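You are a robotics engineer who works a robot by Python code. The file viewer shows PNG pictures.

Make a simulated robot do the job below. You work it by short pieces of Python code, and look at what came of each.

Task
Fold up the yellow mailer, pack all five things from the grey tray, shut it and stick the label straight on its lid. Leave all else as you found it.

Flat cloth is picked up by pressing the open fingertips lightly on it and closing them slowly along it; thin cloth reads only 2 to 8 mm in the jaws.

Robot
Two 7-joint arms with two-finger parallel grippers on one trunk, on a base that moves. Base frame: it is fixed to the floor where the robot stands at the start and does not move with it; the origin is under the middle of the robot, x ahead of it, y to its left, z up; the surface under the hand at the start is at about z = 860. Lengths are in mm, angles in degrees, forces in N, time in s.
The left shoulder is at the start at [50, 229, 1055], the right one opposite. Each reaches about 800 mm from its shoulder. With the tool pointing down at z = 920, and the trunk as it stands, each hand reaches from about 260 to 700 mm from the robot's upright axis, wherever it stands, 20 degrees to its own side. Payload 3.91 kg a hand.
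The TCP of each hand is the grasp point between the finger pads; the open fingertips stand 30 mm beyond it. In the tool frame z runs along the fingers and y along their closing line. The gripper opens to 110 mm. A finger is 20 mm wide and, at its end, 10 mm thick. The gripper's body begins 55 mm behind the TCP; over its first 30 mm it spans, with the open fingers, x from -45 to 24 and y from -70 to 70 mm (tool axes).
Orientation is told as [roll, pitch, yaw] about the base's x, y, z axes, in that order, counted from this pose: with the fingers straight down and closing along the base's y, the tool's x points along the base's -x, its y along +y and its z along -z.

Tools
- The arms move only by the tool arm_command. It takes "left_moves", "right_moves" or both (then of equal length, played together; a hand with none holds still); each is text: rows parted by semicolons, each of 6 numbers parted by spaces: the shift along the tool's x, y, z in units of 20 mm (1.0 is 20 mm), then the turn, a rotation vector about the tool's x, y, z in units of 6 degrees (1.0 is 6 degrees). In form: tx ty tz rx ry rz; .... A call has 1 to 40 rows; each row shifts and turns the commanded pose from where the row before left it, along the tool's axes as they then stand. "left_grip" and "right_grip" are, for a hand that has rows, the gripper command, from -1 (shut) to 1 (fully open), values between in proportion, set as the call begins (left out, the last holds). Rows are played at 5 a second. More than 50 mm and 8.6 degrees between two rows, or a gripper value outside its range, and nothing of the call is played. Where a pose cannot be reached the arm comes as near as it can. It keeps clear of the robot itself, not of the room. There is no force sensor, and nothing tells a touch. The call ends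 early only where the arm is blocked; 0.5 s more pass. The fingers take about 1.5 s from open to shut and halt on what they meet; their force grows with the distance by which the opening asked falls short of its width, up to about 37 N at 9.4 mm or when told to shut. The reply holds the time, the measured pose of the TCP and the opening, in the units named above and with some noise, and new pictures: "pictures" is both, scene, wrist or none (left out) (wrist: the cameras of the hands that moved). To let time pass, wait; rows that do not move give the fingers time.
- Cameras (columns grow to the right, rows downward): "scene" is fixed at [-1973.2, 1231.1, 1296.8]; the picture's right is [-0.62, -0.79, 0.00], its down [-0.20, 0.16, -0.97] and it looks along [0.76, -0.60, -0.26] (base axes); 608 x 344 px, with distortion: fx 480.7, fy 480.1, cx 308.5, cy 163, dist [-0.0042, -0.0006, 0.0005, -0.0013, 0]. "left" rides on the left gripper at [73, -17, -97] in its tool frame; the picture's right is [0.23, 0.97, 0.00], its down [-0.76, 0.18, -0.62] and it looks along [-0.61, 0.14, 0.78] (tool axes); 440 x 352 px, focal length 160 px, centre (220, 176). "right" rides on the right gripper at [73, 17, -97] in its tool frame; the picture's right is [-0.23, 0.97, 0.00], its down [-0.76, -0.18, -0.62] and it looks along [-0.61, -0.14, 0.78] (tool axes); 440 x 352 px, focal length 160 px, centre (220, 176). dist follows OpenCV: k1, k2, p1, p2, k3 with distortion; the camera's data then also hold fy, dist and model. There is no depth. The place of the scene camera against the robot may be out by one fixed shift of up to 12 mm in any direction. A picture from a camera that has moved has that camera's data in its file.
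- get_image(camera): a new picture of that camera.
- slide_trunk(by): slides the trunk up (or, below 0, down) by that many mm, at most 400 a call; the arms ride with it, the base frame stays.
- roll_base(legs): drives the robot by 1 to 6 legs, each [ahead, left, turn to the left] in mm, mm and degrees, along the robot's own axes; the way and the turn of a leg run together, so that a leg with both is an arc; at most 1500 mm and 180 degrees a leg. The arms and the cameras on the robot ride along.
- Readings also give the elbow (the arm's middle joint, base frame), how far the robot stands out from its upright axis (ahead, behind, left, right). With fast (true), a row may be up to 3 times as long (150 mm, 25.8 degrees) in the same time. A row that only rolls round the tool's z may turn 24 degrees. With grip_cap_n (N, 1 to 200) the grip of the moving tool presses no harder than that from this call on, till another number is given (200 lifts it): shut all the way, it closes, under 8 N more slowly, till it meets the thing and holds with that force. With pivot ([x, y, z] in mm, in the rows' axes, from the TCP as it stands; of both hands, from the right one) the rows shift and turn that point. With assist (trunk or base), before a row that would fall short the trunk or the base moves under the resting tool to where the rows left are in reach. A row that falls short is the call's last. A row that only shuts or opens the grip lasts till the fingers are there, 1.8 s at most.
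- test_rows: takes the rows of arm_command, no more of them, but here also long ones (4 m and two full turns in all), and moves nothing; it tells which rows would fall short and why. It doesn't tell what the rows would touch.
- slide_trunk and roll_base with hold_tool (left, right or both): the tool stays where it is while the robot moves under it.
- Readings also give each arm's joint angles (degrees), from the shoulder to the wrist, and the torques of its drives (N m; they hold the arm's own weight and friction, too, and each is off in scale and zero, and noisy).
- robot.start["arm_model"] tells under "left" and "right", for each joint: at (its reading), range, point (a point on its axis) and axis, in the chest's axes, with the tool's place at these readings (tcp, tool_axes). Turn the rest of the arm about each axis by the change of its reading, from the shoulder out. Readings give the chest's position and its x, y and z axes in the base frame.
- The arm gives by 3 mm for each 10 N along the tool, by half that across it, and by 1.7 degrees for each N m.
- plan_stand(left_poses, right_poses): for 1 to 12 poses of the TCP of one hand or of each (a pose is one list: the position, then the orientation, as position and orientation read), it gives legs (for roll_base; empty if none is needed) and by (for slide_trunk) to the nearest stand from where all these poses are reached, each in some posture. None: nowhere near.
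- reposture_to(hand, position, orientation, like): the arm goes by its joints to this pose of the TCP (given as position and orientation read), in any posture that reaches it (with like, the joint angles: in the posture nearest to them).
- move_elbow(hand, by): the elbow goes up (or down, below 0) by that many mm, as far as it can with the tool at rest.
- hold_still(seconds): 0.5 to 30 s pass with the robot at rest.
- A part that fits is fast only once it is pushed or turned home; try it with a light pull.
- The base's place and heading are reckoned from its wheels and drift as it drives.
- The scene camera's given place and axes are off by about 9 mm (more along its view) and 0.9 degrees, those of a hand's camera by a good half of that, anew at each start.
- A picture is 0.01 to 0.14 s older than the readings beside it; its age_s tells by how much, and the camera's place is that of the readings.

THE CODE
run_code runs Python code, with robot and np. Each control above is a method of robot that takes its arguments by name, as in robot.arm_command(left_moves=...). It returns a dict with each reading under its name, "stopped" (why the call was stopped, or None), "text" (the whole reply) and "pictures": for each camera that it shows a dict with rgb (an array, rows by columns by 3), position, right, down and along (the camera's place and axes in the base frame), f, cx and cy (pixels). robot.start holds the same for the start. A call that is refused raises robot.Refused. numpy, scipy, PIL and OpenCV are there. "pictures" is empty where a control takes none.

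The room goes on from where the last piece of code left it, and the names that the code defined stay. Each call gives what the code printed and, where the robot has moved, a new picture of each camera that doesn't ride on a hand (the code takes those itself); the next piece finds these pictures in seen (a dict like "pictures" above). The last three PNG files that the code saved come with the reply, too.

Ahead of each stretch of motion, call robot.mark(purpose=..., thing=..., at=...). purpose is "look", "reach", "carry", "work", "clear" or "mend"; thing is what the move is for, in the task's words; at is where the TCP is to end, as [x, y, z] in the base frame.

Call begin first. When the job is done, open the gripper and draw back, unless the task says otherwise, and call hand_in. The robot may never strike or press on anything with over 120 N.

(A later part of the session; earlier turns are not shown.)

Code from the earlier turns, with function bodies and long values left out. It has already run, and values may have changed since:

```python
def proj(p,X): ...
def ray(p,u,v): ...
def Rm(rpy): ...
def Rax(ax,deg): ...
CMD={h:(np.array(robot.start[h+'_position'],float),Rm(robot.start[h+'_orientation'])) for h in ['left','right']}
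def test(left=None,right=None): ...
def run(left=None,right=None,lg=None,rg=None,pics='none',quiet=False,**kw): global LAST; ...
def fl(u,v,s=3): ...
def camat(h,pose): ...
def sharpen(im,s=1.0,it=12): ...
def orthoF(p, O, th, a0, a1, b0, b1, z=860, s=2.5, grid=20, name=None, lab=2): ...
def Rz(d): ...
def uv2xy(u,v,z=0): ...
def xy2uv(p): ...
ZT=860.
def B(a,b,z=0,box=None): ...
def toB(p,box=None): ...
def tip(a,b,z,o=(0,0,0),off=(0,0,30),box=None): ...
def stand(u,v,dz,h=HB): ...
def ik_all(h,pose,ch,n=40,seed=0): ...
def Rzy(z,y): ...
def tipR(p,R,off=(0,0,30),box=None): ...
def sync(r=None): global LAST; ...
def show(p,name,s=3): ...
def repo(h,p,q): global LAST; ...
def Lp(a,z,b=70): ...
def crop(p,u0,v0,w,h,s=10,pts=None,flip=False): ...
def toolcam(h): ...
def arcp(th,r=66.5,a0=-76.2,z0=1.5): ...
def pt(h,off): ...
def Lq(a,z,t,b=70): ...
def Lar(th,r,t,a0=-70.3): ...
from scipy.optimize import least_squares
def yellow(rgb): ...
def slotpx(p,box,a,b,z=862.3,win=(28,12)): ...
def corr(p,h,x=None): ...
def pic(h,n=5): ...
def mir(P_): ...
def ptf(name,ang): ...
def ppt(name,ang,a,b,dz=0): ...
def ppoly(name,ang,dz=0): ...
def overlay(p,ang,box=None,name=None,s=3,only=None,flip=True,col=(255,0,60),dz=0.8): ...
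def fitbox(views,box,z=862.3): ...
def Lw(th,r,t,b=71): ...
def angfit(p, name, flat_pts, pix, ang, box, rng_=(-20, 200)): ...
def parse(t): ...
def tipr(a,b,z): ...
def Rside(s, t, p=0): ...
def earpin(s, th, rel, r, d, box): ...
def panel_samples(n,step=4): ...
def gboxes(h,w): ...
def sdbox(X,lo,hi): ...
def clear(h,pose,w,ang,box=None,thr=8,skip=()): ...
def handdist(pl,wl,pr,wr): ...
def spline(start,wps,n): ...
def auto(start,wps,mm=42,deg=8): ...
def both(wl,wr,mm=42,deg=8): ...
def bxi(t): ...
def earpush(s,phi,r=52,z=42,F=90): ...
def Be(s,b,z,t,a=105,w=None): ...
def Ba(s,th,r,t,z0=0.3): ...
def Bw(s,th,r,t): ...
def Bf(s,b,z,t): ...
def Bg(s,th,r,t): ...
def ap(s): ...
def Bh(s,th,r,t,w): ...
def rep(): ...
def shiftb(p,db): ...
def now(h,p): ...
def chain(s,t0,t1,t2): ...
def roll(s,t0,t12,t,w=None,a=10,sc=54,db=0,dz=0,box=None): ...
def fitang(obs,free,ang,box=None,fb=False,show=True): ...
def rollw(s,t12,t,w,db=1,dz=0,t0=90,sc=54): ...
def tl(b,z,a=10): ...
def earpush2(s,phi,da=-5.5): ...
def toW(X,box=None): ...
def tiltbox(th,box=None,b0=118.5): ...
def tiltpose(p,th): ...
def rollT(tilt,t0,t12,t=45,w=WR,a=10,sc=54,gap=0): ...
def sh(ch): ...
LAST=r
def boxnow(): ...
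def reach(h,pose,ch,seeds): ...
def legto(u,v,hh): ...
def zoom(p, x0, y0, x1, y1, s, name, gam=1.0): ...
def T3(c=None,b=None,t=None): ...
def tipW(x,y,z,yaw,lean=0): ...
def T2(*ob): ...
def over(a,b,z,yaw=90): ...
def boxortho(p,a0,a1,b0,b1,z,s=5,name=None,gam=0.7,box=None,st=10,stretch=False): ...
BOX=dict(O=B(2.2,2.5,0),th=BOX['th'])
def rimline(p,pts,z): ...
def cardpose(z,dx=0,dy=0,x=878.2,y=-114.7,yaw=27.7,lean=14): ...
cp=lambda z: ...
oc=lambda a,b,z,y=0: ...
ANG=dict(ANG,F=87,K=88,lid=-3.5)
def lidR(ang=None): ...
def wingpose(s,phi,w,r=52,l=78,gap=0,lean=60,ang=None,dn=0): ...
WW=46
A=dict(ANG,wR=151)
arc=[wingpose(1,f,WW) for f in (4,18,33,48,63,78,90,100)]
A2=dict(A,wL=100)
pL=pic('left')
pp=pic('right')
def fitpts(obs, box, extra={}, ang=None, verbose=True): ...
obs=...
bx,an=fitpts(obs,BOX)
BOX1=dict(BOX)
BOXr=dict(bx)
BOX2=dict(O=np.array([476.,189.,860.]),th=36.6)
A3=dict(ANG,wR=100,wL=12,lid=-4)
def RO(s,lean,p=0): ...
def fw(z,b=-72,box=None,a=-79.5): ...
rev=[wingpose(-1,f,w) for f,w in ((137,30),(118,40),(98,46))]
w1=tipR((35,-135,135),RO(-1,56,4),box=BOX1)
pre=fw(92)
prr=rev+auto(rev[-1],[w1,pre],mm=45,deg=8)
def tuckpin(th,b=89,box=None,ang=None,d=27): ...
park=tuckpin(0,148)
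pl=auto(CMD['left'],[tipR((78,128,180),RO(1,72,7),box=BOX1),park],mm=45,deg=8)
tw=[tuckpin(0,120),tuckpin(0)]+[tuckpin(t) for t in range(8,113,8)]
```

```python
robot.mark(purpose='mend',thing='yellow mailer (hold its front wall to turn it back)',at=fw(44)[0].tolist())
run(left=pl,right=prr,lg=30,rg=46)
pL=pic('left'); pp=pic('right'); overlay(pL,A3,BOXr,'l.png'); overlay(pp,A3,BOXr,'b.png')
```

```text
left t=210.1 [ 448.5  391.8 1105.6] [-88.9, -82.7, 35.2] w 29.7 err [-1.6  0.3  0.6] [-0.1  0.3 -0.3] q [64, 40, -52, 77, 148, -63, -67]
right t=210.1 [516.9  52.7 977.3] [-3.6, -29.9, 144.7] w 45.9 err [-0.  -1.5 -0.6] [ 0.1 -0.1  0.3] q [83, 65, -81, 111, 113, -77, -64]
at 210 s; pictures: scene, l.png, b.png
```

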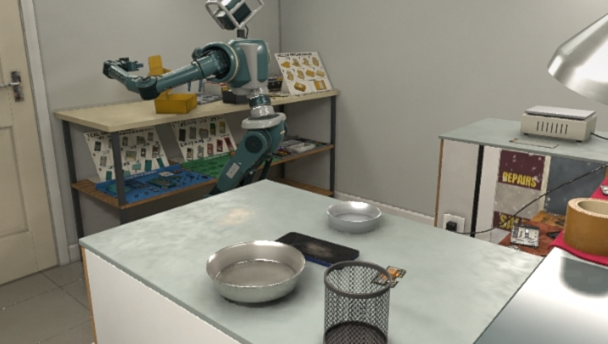

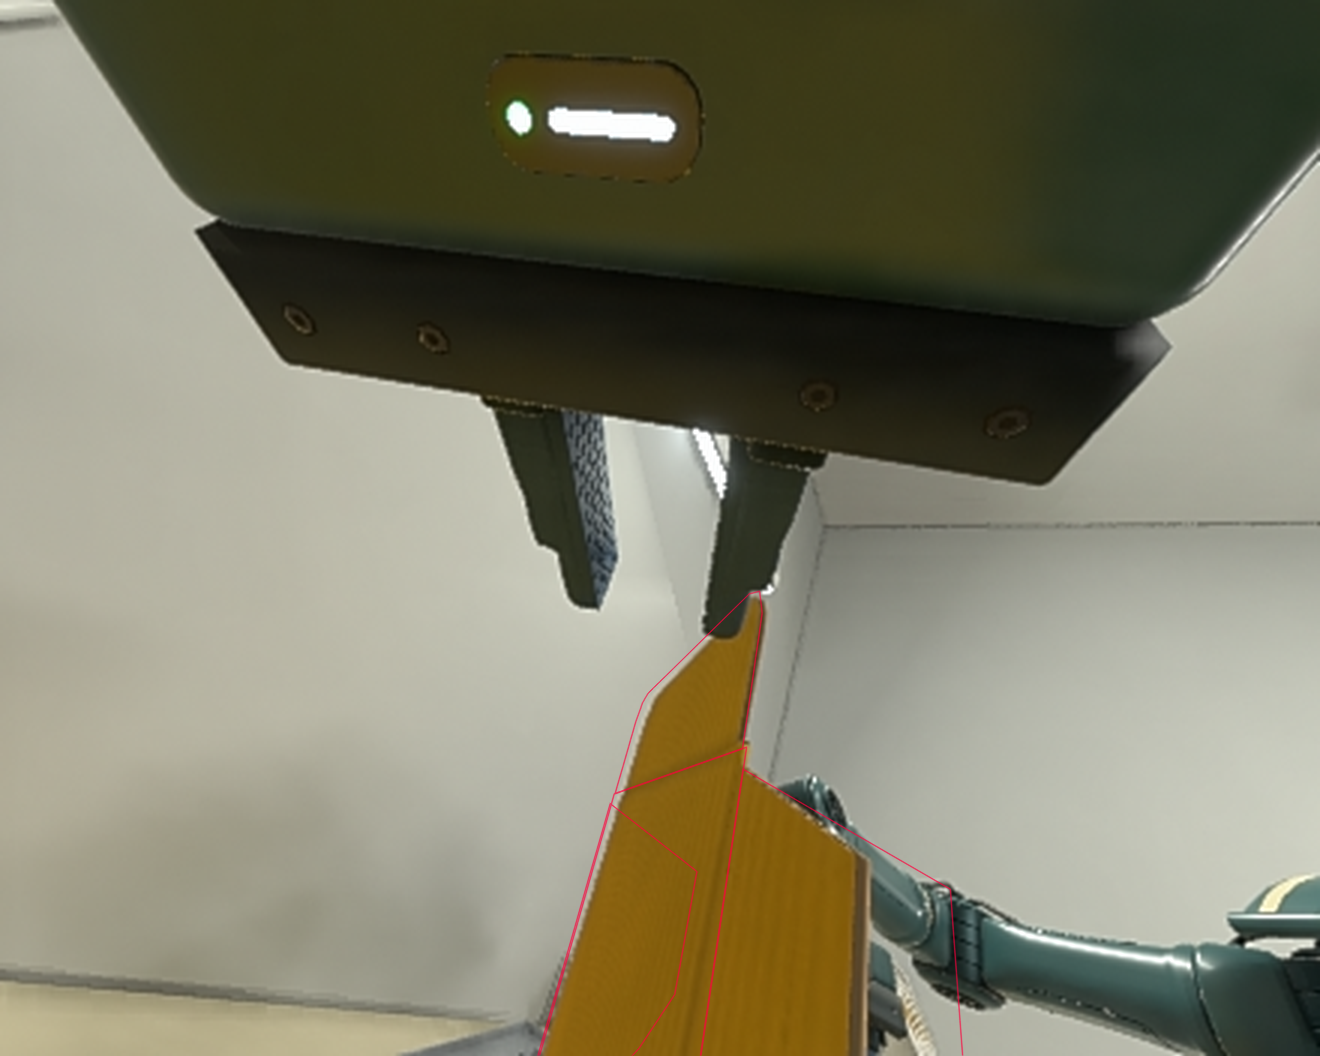

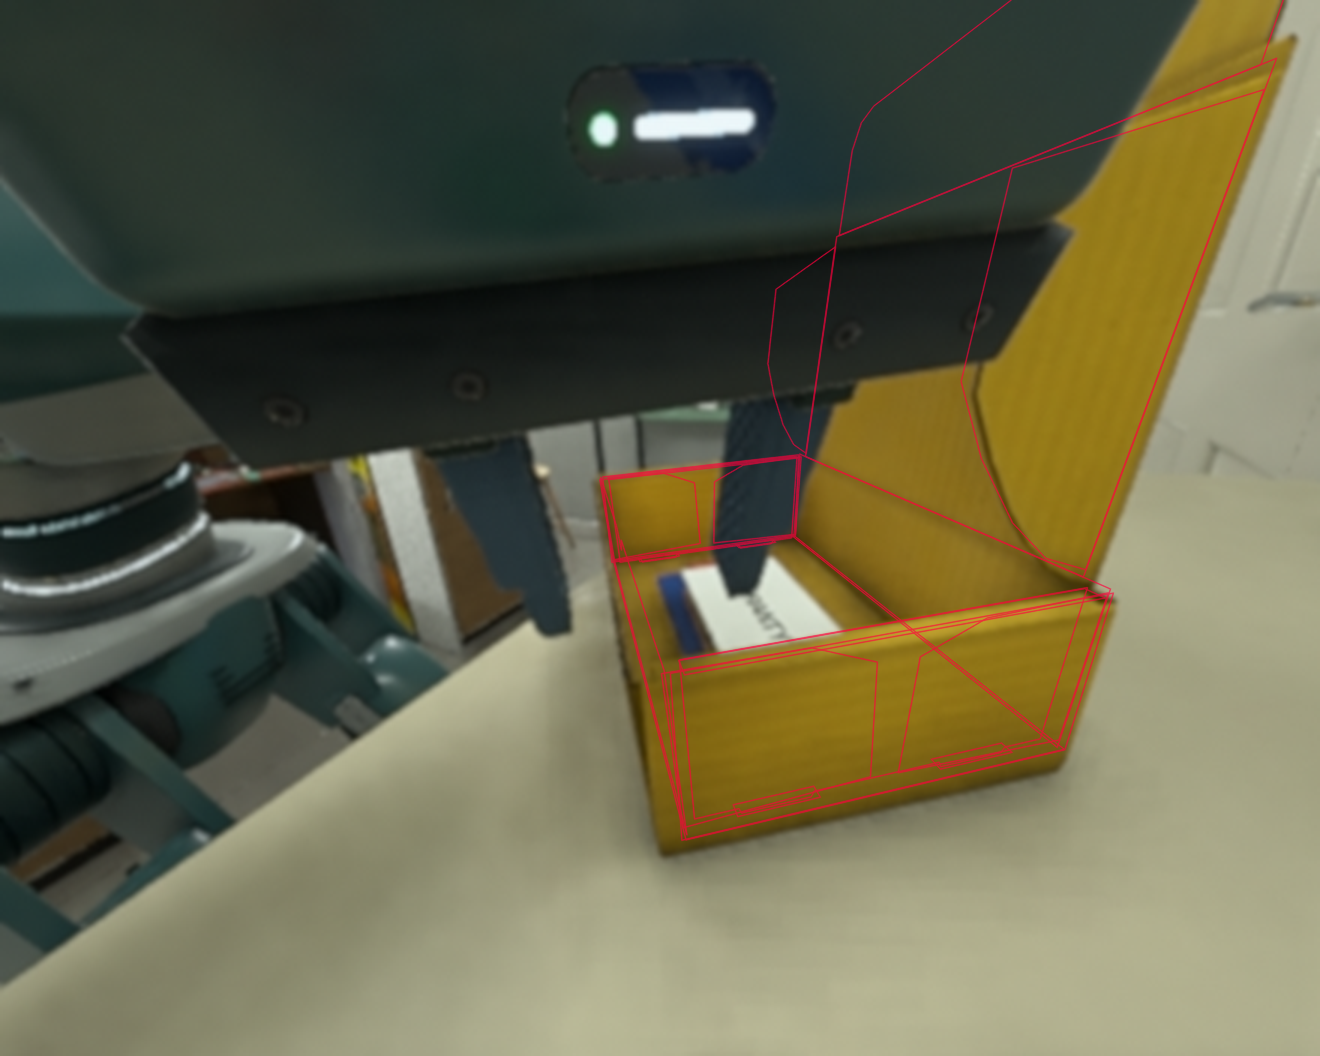

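```python
pR_n,pL_n=pp,pL
obs=[(pp,(664,856),'base',(-78,-119.5,-1.3)),(pp,(1060,768),'base',(78,-119.5,-1.3)),(pp,(1114,601),'base',(78,-120,69)),(pp,(597,480),'base',(-81,118,69)),(pp,(794,537),'base',(74.8,109,1.4)),
     (pp,(977,393),'wR',(212,-168,0)),(pp,(1297,37),'lid',(294,-107,-1)),(pL,(745,745),'lid',(294,106,0)),(pL,(625,792),'lid',(294,-106,-1)),(pL,(860,858),'wL',(268,168,0))]
bx,an=fitpts(obs,BOXr,dict(wR=100,lid=-4,wL=5),ang=A3)
overlay(pp,an,bx,'b.png'); _=zoom(pp,560,430,1160,880,2.2,'a.png',0.8)
```

```text
fit [473.8 183.8  51.1  88.8  -3.9  -0.7] rel [-25.6 -19.6   0. ] 14.5 res [ 0.7  0.3 -2.  -0.1 -1.5 -2.1  0.3  0.7 -1.  -1.1 -0.1  2.   3.1 -3.3
  0.4 -1.9  1.6 -2.   0.2 -0.7]
at 210 s; pictures: b.png, a.png
```

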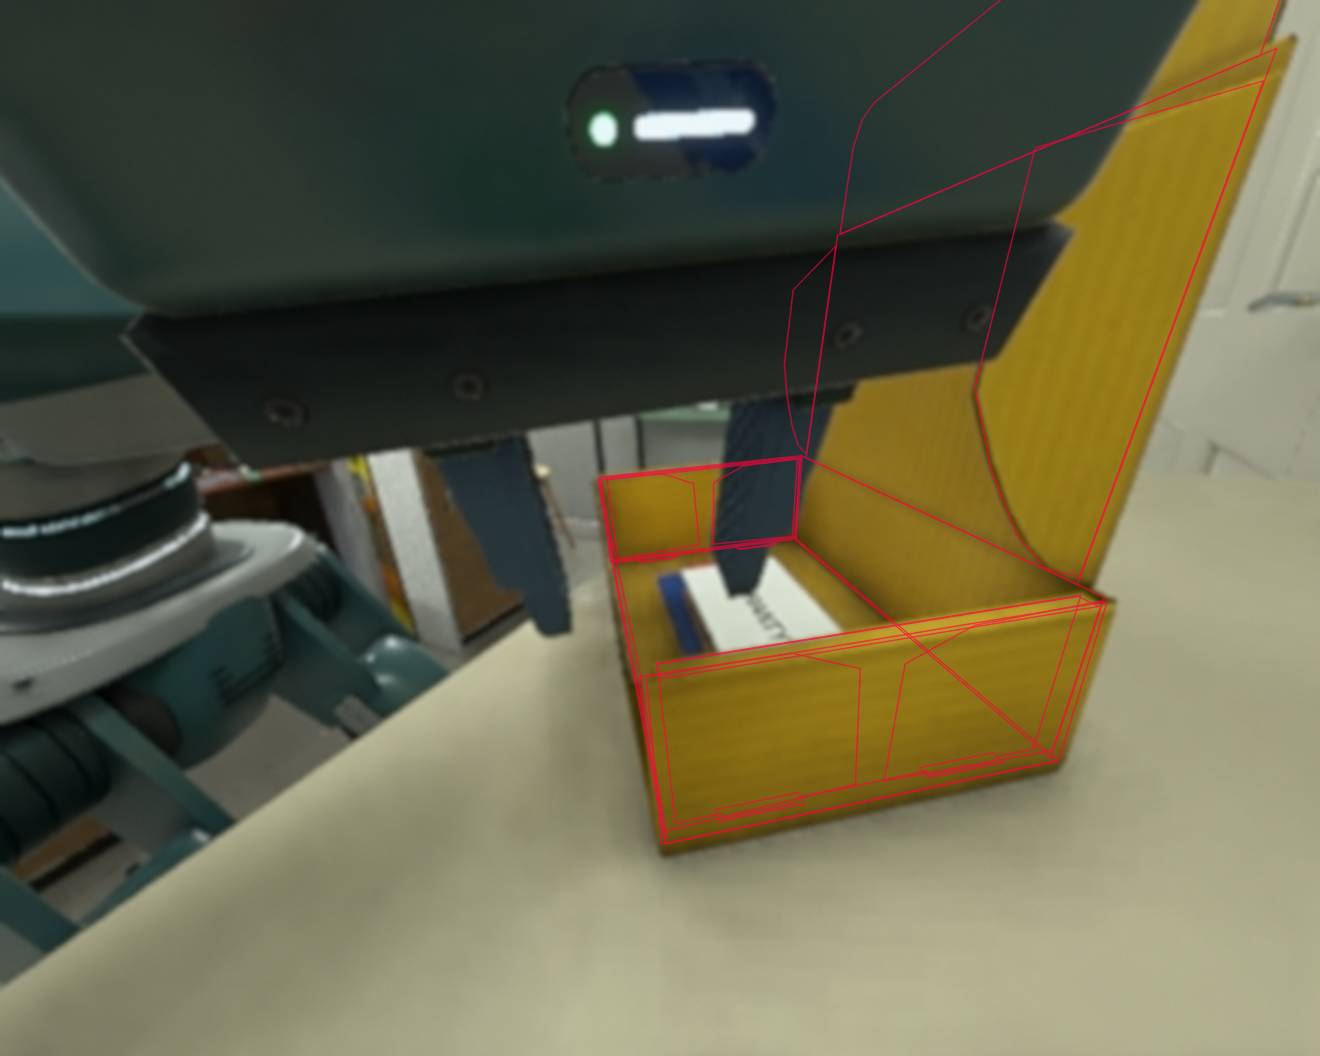

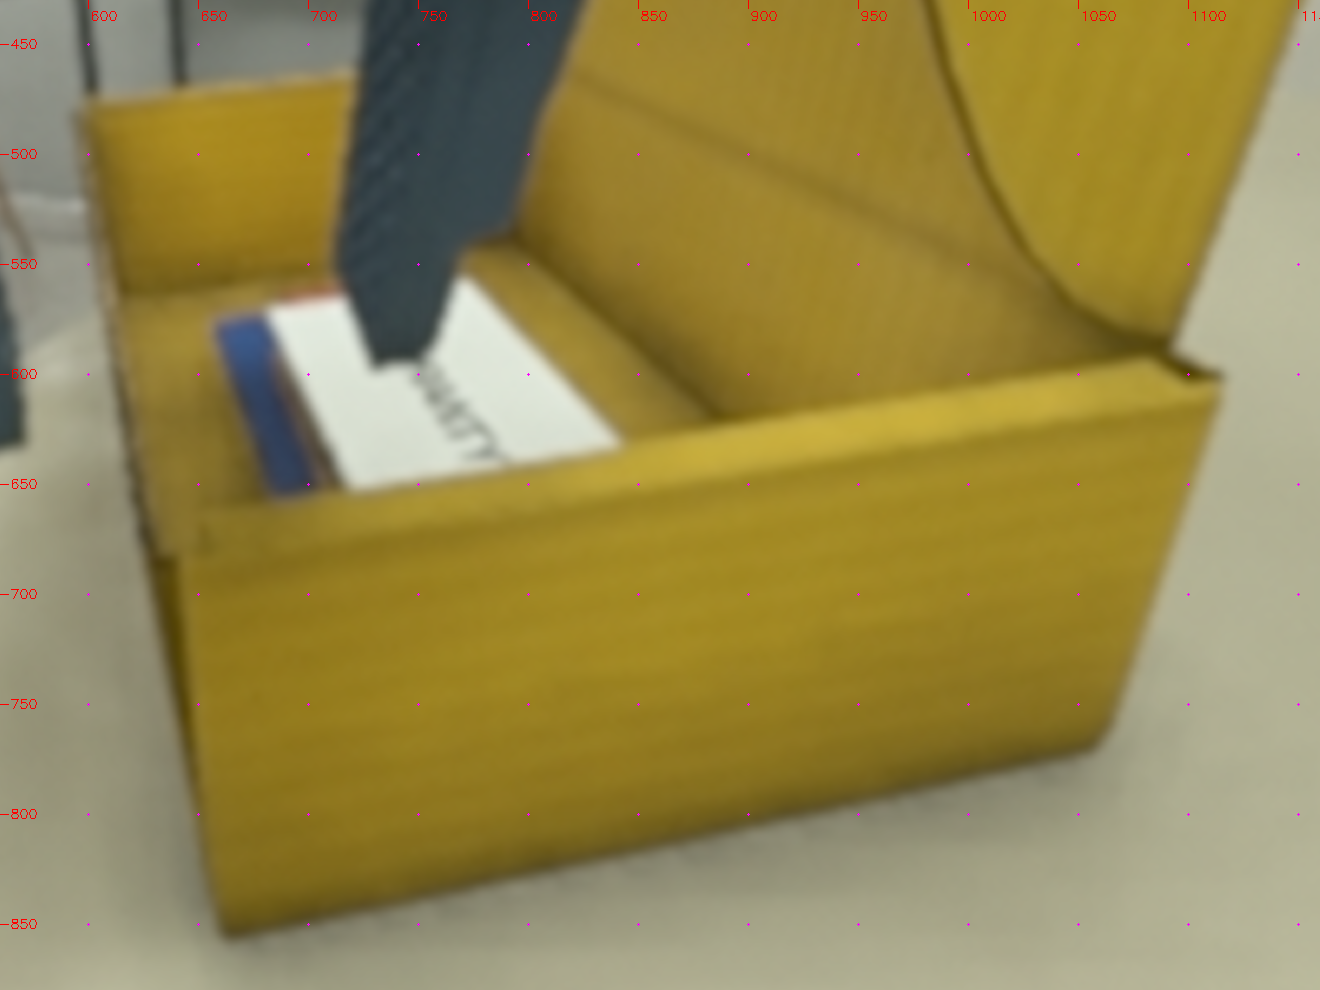

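```python
BOXr=dict(bx)
robot.mark(purpose='mend',thing='yellow mailer (turn it back by its front wall)',at=fw(44,box=BOX2)[0].tolist())
run(right=[fw(68),fw(50),fw(44)],rg=26,quiet=True)
run(right=[fw(44)]*2,rg=0)
if 1<LAST['right_width']<5:
    bs=[dict(O=BOXr['O']+(BOX2['O']-BOXr['O'])*t,th=BOXr['th']+(BOX2['th']-BOXr['th'])*t) for t in (0.12,0.35,0.62,0.87,1)]
    run(right=[fw(44,box=b_) for b_ in bs])
A3=dict(ANG,wR=92,wL=0,lid=-4)
pL=pic('left'); pp=pic('right'); overlay(pL,A3,BOX2,'l.png'); overlay(pp,A3,BOX2,'b.png')
```

```text
right t=212.1 [491.   64.2 928.6] [-3.7, -29.9, 143.0] w 2.8 err [ 0.2 -2.  -1.3] [ 0.1 -0.2  0. ] q [77, 64, -83, 116, 106, -68, -59]
right t=213.6 [461.9  68.8 930.1] [-3.7, -29.9, 128.8] w 2.8 err [-1.1 -2.1  0.2] [ 0.1 -0.2  0.4] q [79, 66, -86, 126, 97, -60, -36]
at 214 s; pictures: scene, l.png, b.png
```

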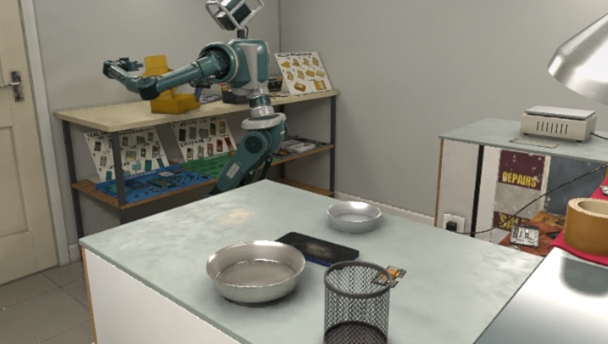

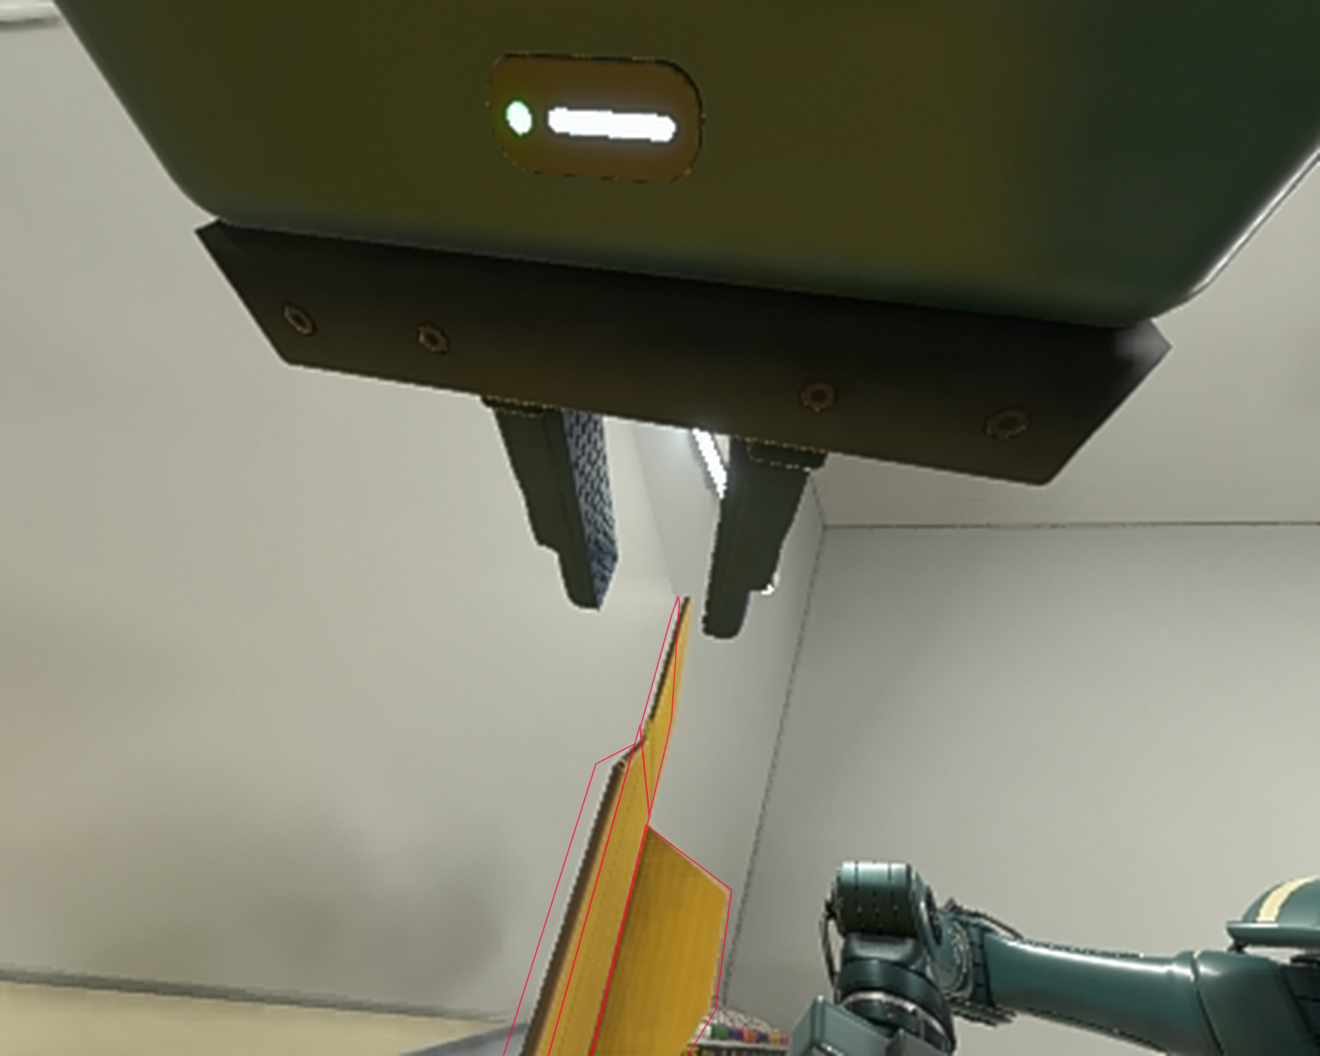

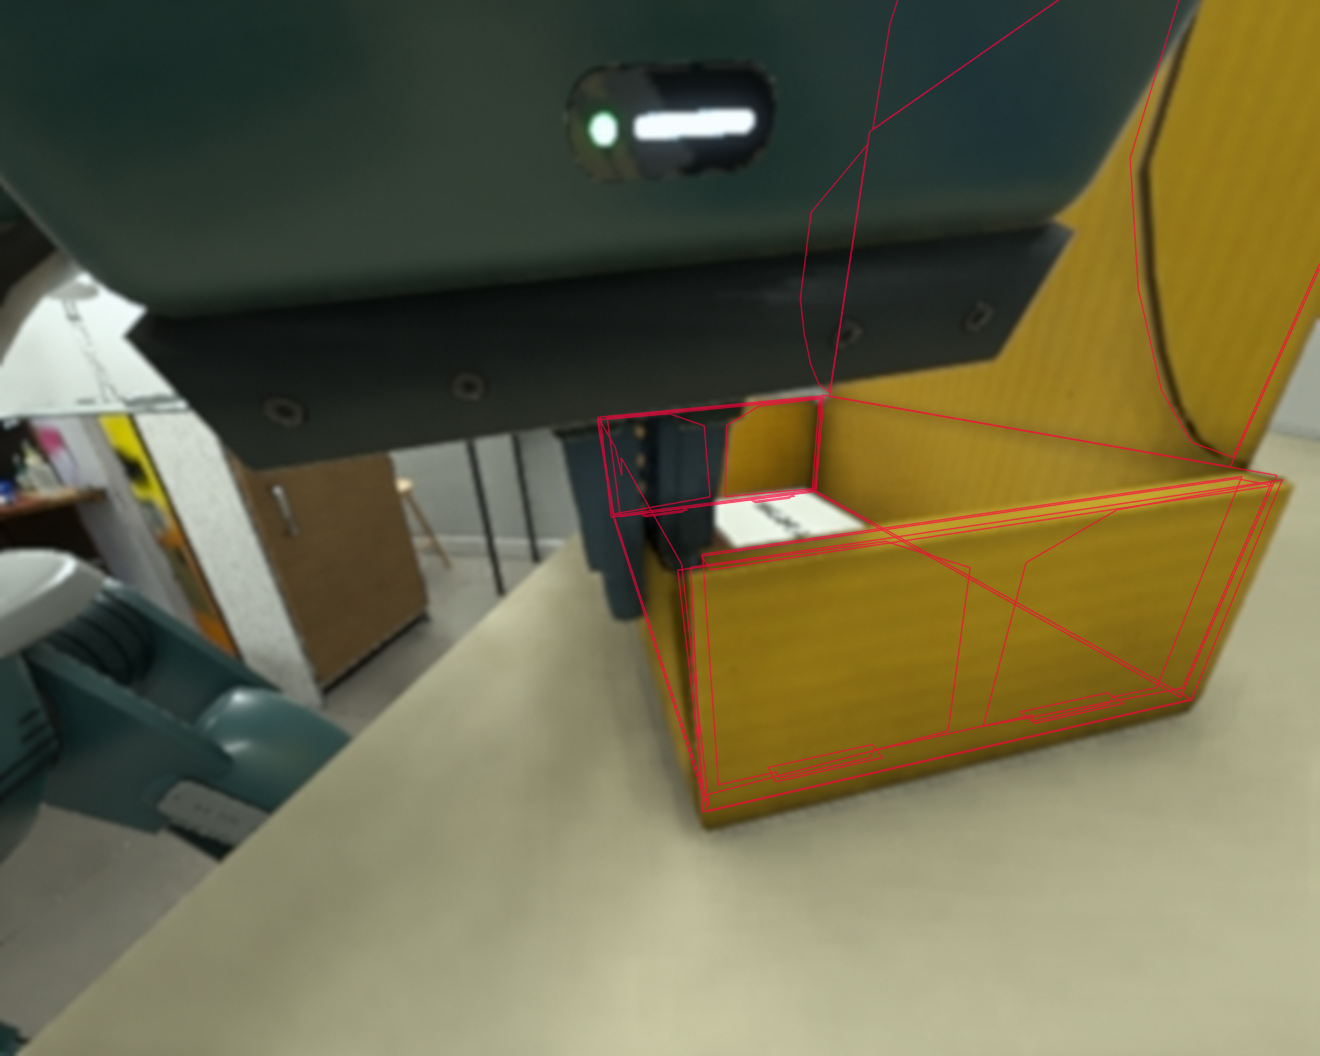

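```python
BOX=dict(BOX2); ANG=dict(ANG,lid=-3.4,wR=95)
robot.mark(purpose='reach',thing='yellow mailer (tuck flap)',at=tuckpin(0)[0].tolist())
run(left=[tuckpin(0,122),tuckpin(0,98),tuckpin(0,88)],lg=22,quiet=True)
run(left=[tuckpin(0,88)]*2,lg=0)
pL=pic('left'); overlay(pL,ANG,BOX,'l.png')
```

```text
left t=215.5 [ 480.4  339.2 1104.8] [-89.0, -84.5, 35.4] w 1.7 err [-1.6 -1.2 -0.7] [ 0.   0.1 -0.2] q [63, 33, -51, 80, 141, -57, -63]
at 216 s; pictures: scene, l.png
```

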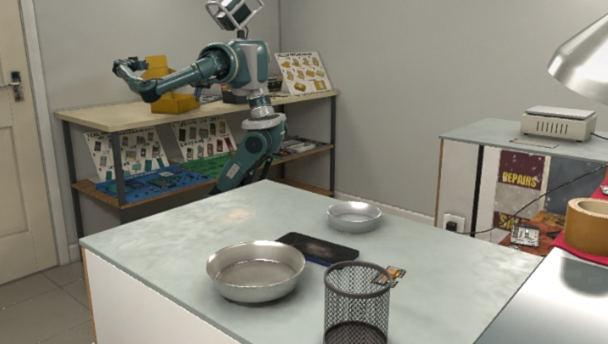

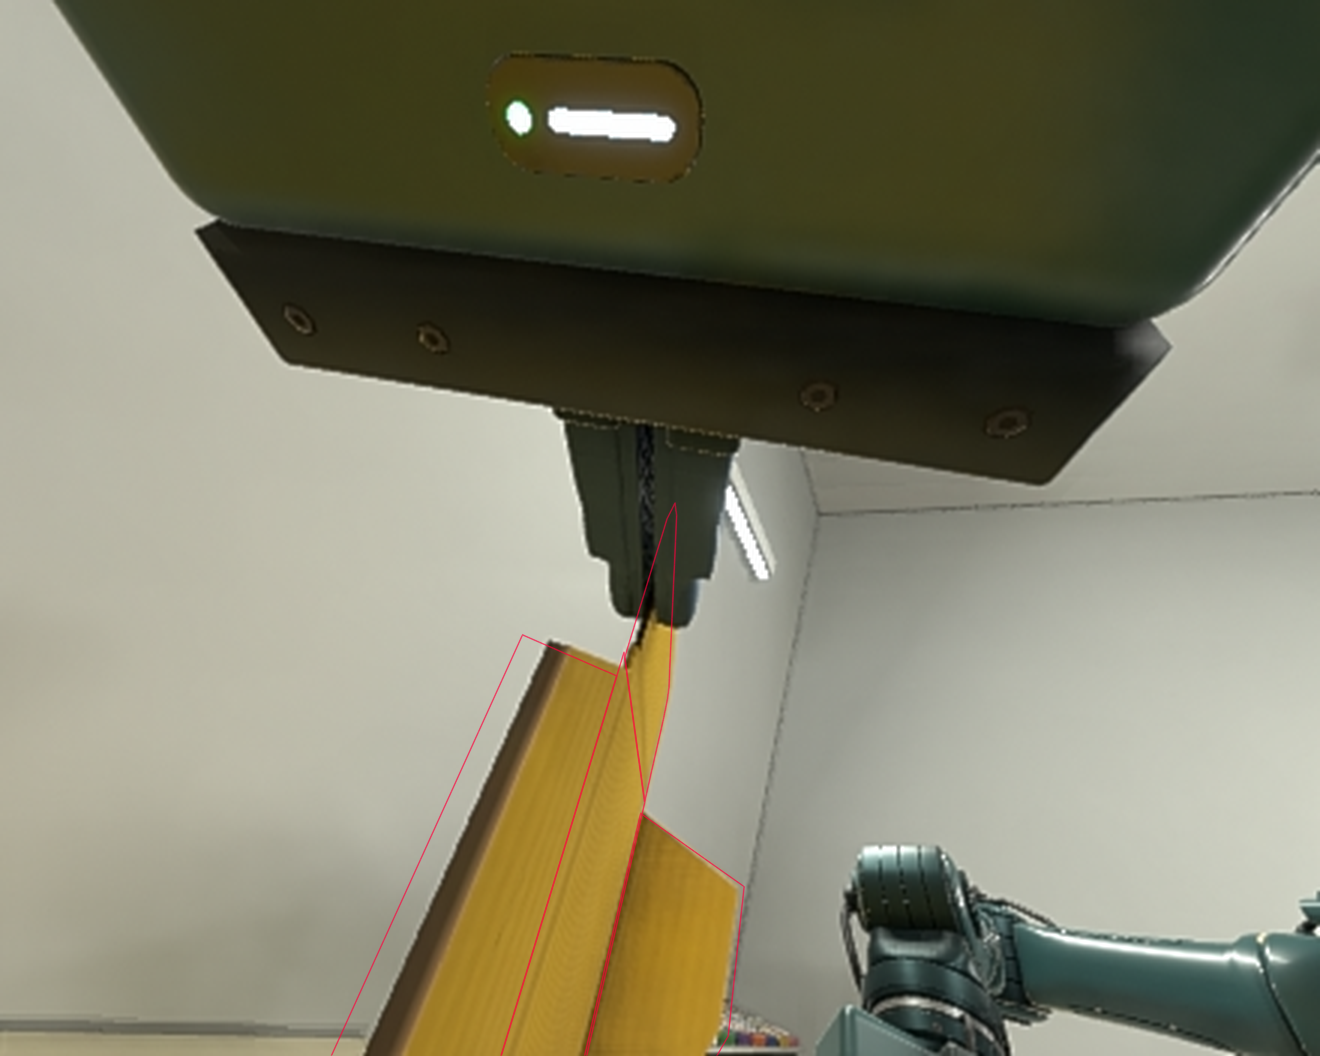

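```python
_=zoom(pL,520,560,760,860,4,'a.png',0.8)
for q in ((625,668),(644,800)):
    d=ray(pL,*fl(*q)); 
    for b in ((103,106,108) if q[1]<700 else (-103,-106)):
        c=toB(pL['position']); dd=Rz(-BOX['th'])@d; X=c+dd*(b-c[1])/dd[1]; print(q,b,X.round(1))
print('model',ppt('T',ANG,294,106,0).round(1), 'tip',pt('left',(0,0,30)).round(1))
for p in [tuckpin(t,88) for t in (0,40,70,90,108)]: print(clear('left',p,2,dict(ANG,T=0),thr=8,skip=('T',)))
```

```text
(625, 668) 103 [ 90.7 103.  216.2]
(625, 668) 106 [ 90.  106.  215.1]
(625, 668) 108 [ 89.6 108.  214.4]
(644, 800) -103 [  92.3 -103.   219.3]
(644, 800) -106 [  92.6 -106.   219.8]
model [ 92.5 106.  218.6] tip [ 93.   88.  244.7]
[]
[]
[]
[('wL', 'body', 5.8)]
[('wL', 'body', 5.0)]
at 216 s; pictures: a.png
```

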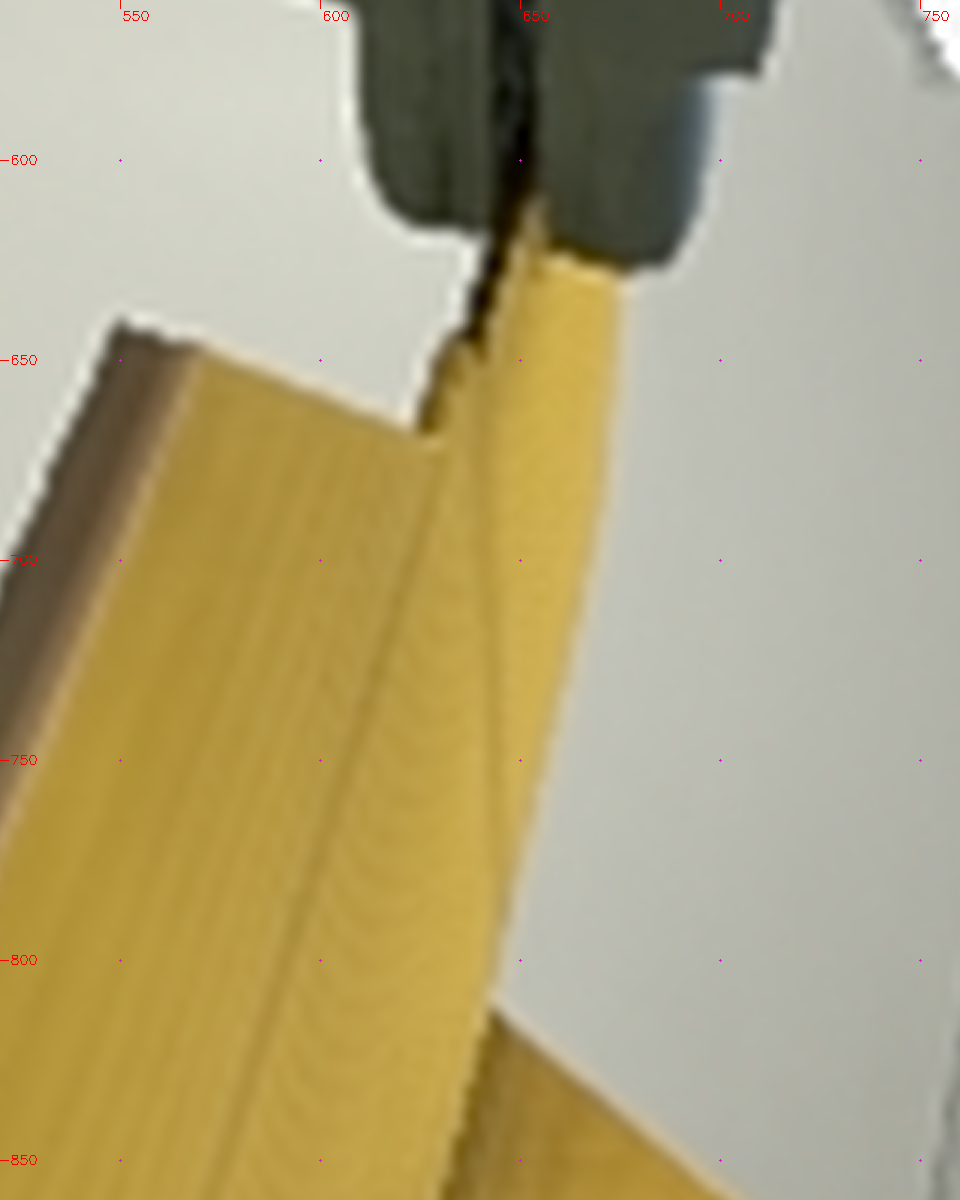

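```python
robot.mark(purpose='work',thing='yellow mailer (crease the tuck flap)',at=tuckpin(108,88)[0].tolist())
run(left=[tuckpin(t,88) for t in (5,13,21.3,29.6,38,46.3,54.6,63,71.3,79.6,88,96,103,108)])
pL=pic('left'); overlay(pL,dict(ANG,T=108),BOX,'l.png'); pp=pic('right'); overlay(pp,dict(ANG,T=108),BOX,'b.png')
```

```text
left t=218.8 [ 458.6  323.5 1075.3] [90.4, 12.8, -143.0] w 1.7 err [-0.2  0.3  2.6] [-0.2 -0.4  0.3] q [47, 28, -32, 88, 123, -62, -164]
at 219 s; pictures: scene, l.png, b.png
```

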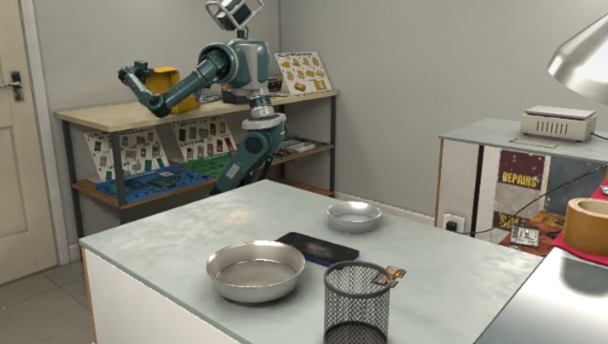

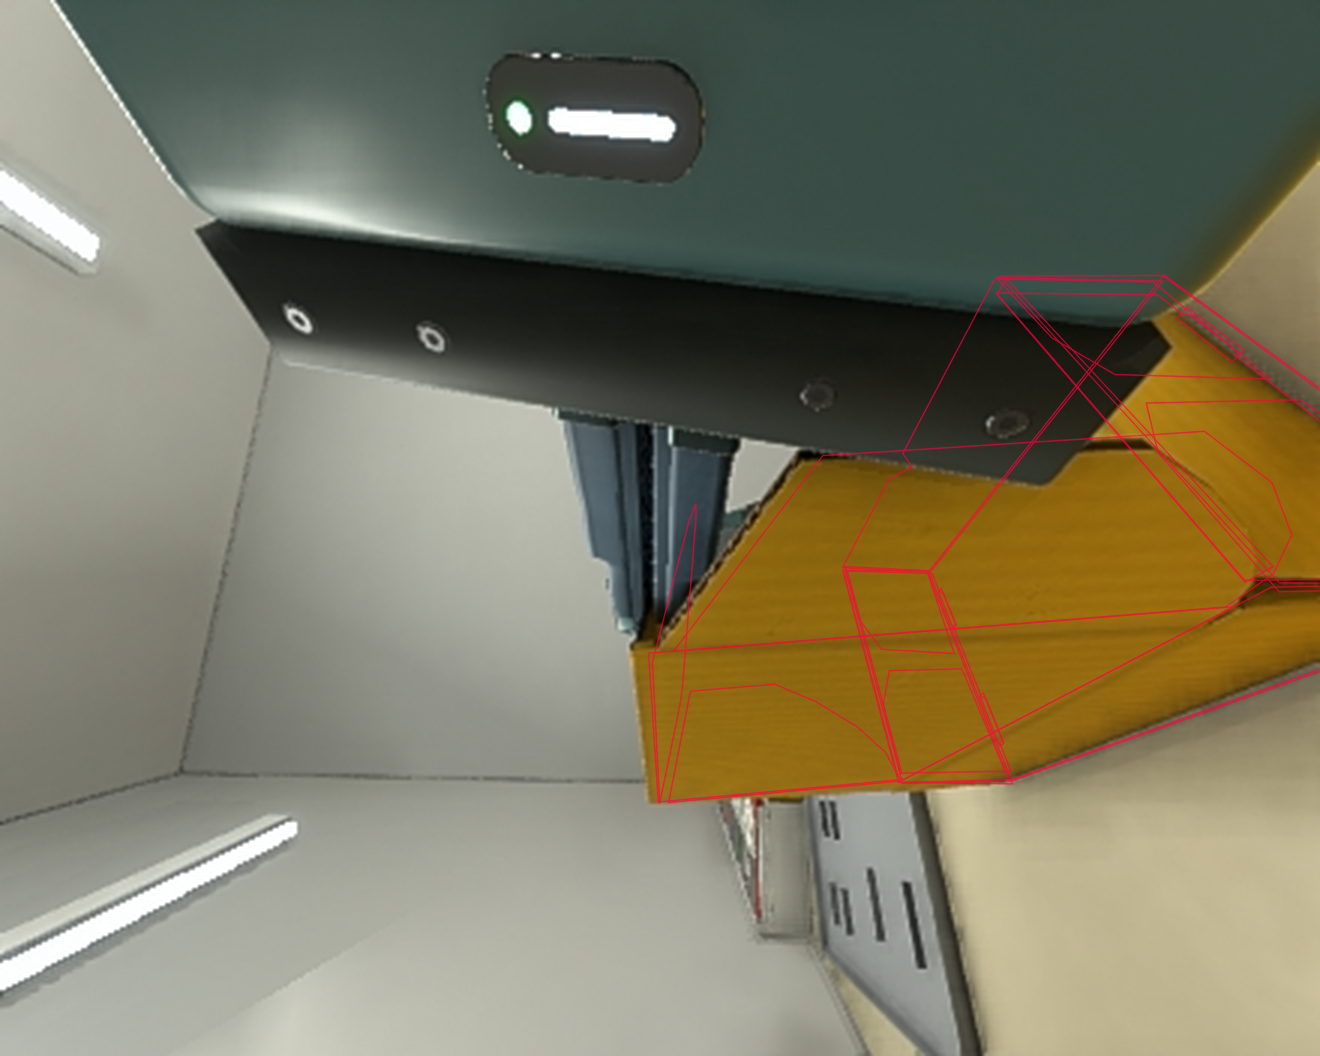

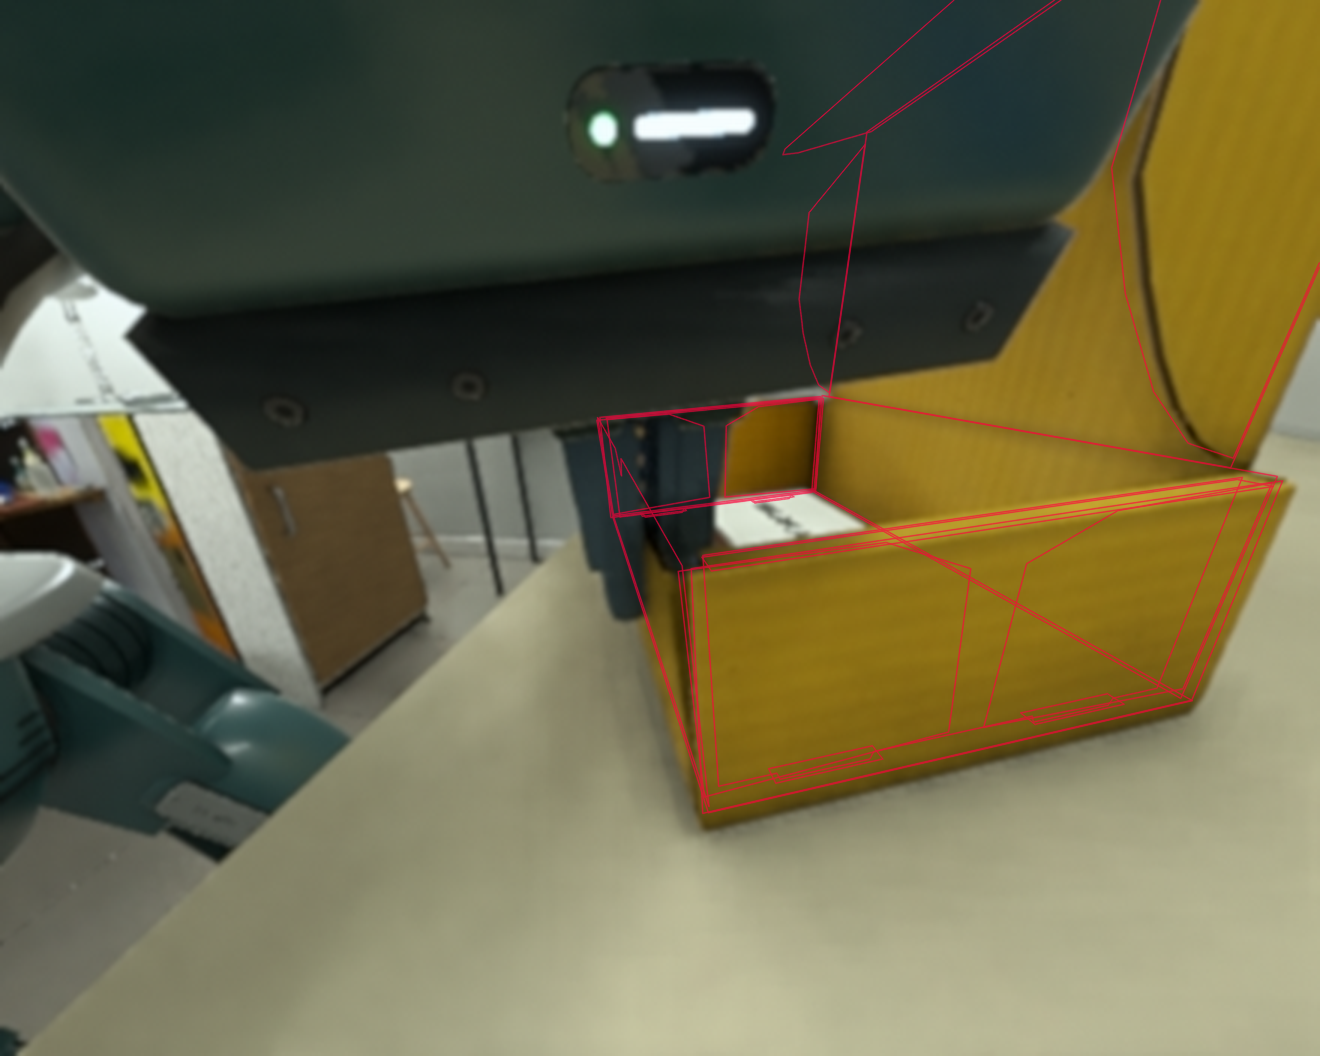

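```python
run(left=[tuckpin(t,88) for t in (102,94,85.7,77.4,69,60.7,52.4,46)],quiet=True)
robot.mark(purpose='clear',thing='yellow mailer (tuck flap)',at=tuckpin(44,130)[0].tolist())
run(left=[tuckpin(45,90),tuckpin(44,108),tuckpin(40,135)],lg=WW)
ANG=dict(ANG,T=45,wR=88,wL=2,lid=-4)
pL=pic('left'); overlay(pL,ANG,BOX,'l.png')
st=wingpose(1,0,WW,gap=7)
pl=auto(CMD['left'],[tipR((118,172,205),RO(1,76,-8)),st],mm=45,deg=8.3)
for p in pl: print(toB(p[0]+p[1]@[0,0,30]).round(0),clear('left',p,WW,ANG,thr=6))
arc=[wingpose(1,f,WW) for f in (4,18,33,48,63,78,90,100)]
_=test(left=pl+arc+[wingpose(1,125,36),wingpose(1,150,23)])
print([clear('left',wingpose(1,f,w),w,dict(ANG,wL=f),thr=6,skip=('wL',)) for f,w in ((90,46),(125,36),(151,23))])
```

```text
left t=221.9 [ 437.7  368.  1102.7] [90.0, -55.2, -143.5] w 46.5 err [-1.9  0.5  1.9] [ 0.1 -0.2 -0.1] q [56, 38, -40, 85, 137, -62, -100]
[ 88. 147. 238.] []
[102. 162. 230.] []
[112. 170. 218.] []
[118. 172. 204.] [('wL', 'f-0', 5.6)]
[122. 169. 182.] [('wL', 'f-0', -0.4)]
[125. 165. 153.] []
[127. 163. 137.] []
every row is in reach
[[('lid', 'f+0', 4.2)], [('lid', 'f+0', 0.8), ('lid', 'f+1', 0.8)], [('lid', 'f+0', 1.5), ('lid', 'f+1', 1.5)]]
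at 222 s; pictures: scene, l.png
```

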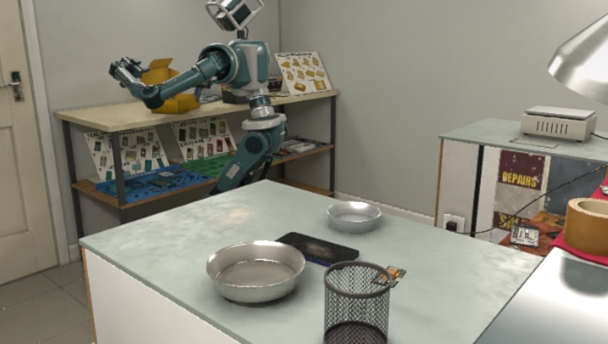

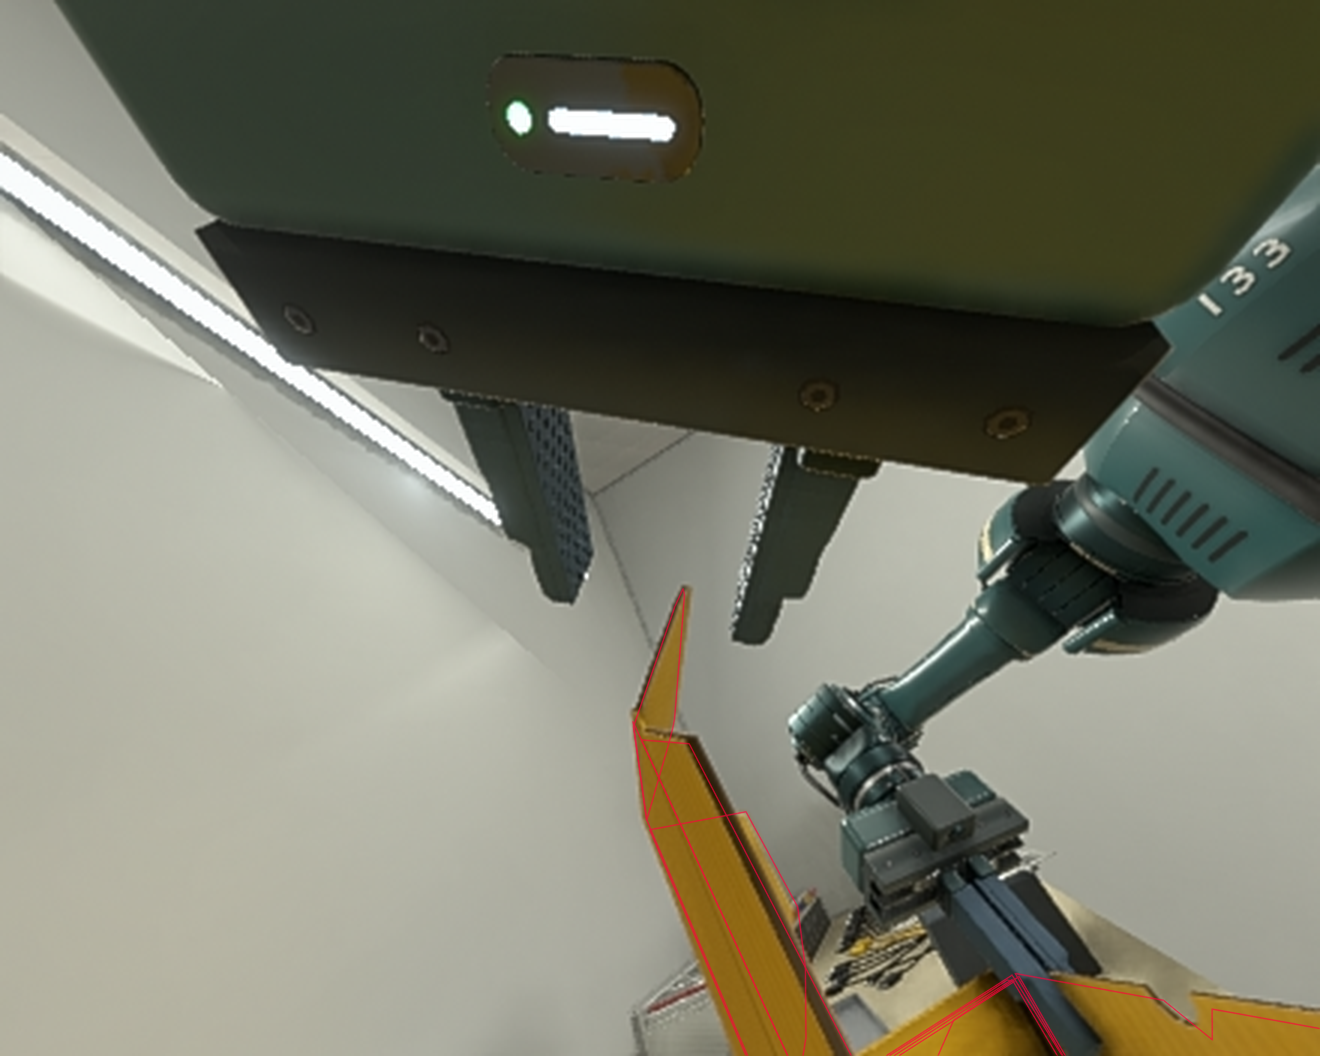

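```python
pl=auto(CMD['left'],[tipR((127,174,203),RO(1,75,-5)),st],mm=45,deg=8.3)
print([clear('left',p,WW,ANG,thr=5) for p in pl])
robot.mark(purpose='reach',thing='yellow mailer (left wing of the lid)',at=st[0].tolist())
run(left=pl,quiet=True)
robot.mark(purpose='work',thing='yellow mailer (fold left wing of the lid)',at=wingpose(1,150,23)[0].tolist())
run(left=arc)
A2=dict(ANG,wL=100)
pL=pic('left'); overlay(pL,A2,BOX,'l.png'); pp=pic('right'); overlay(pp,A2,BOX,'b.png')
```

```text
[[], [], [], [], [], [], [], []]
left t=225.9 [ 451.8  334.8 1018.9] [-12.0, -59.3, -43.1] w 46.5 err [-1.8 -0.2  0.5] [ 0.1  0.2 -0.1] q [69, 38, -63, 86, 120, -65, -50]
at 226 s; pictures: scene, l.png, b.png
```

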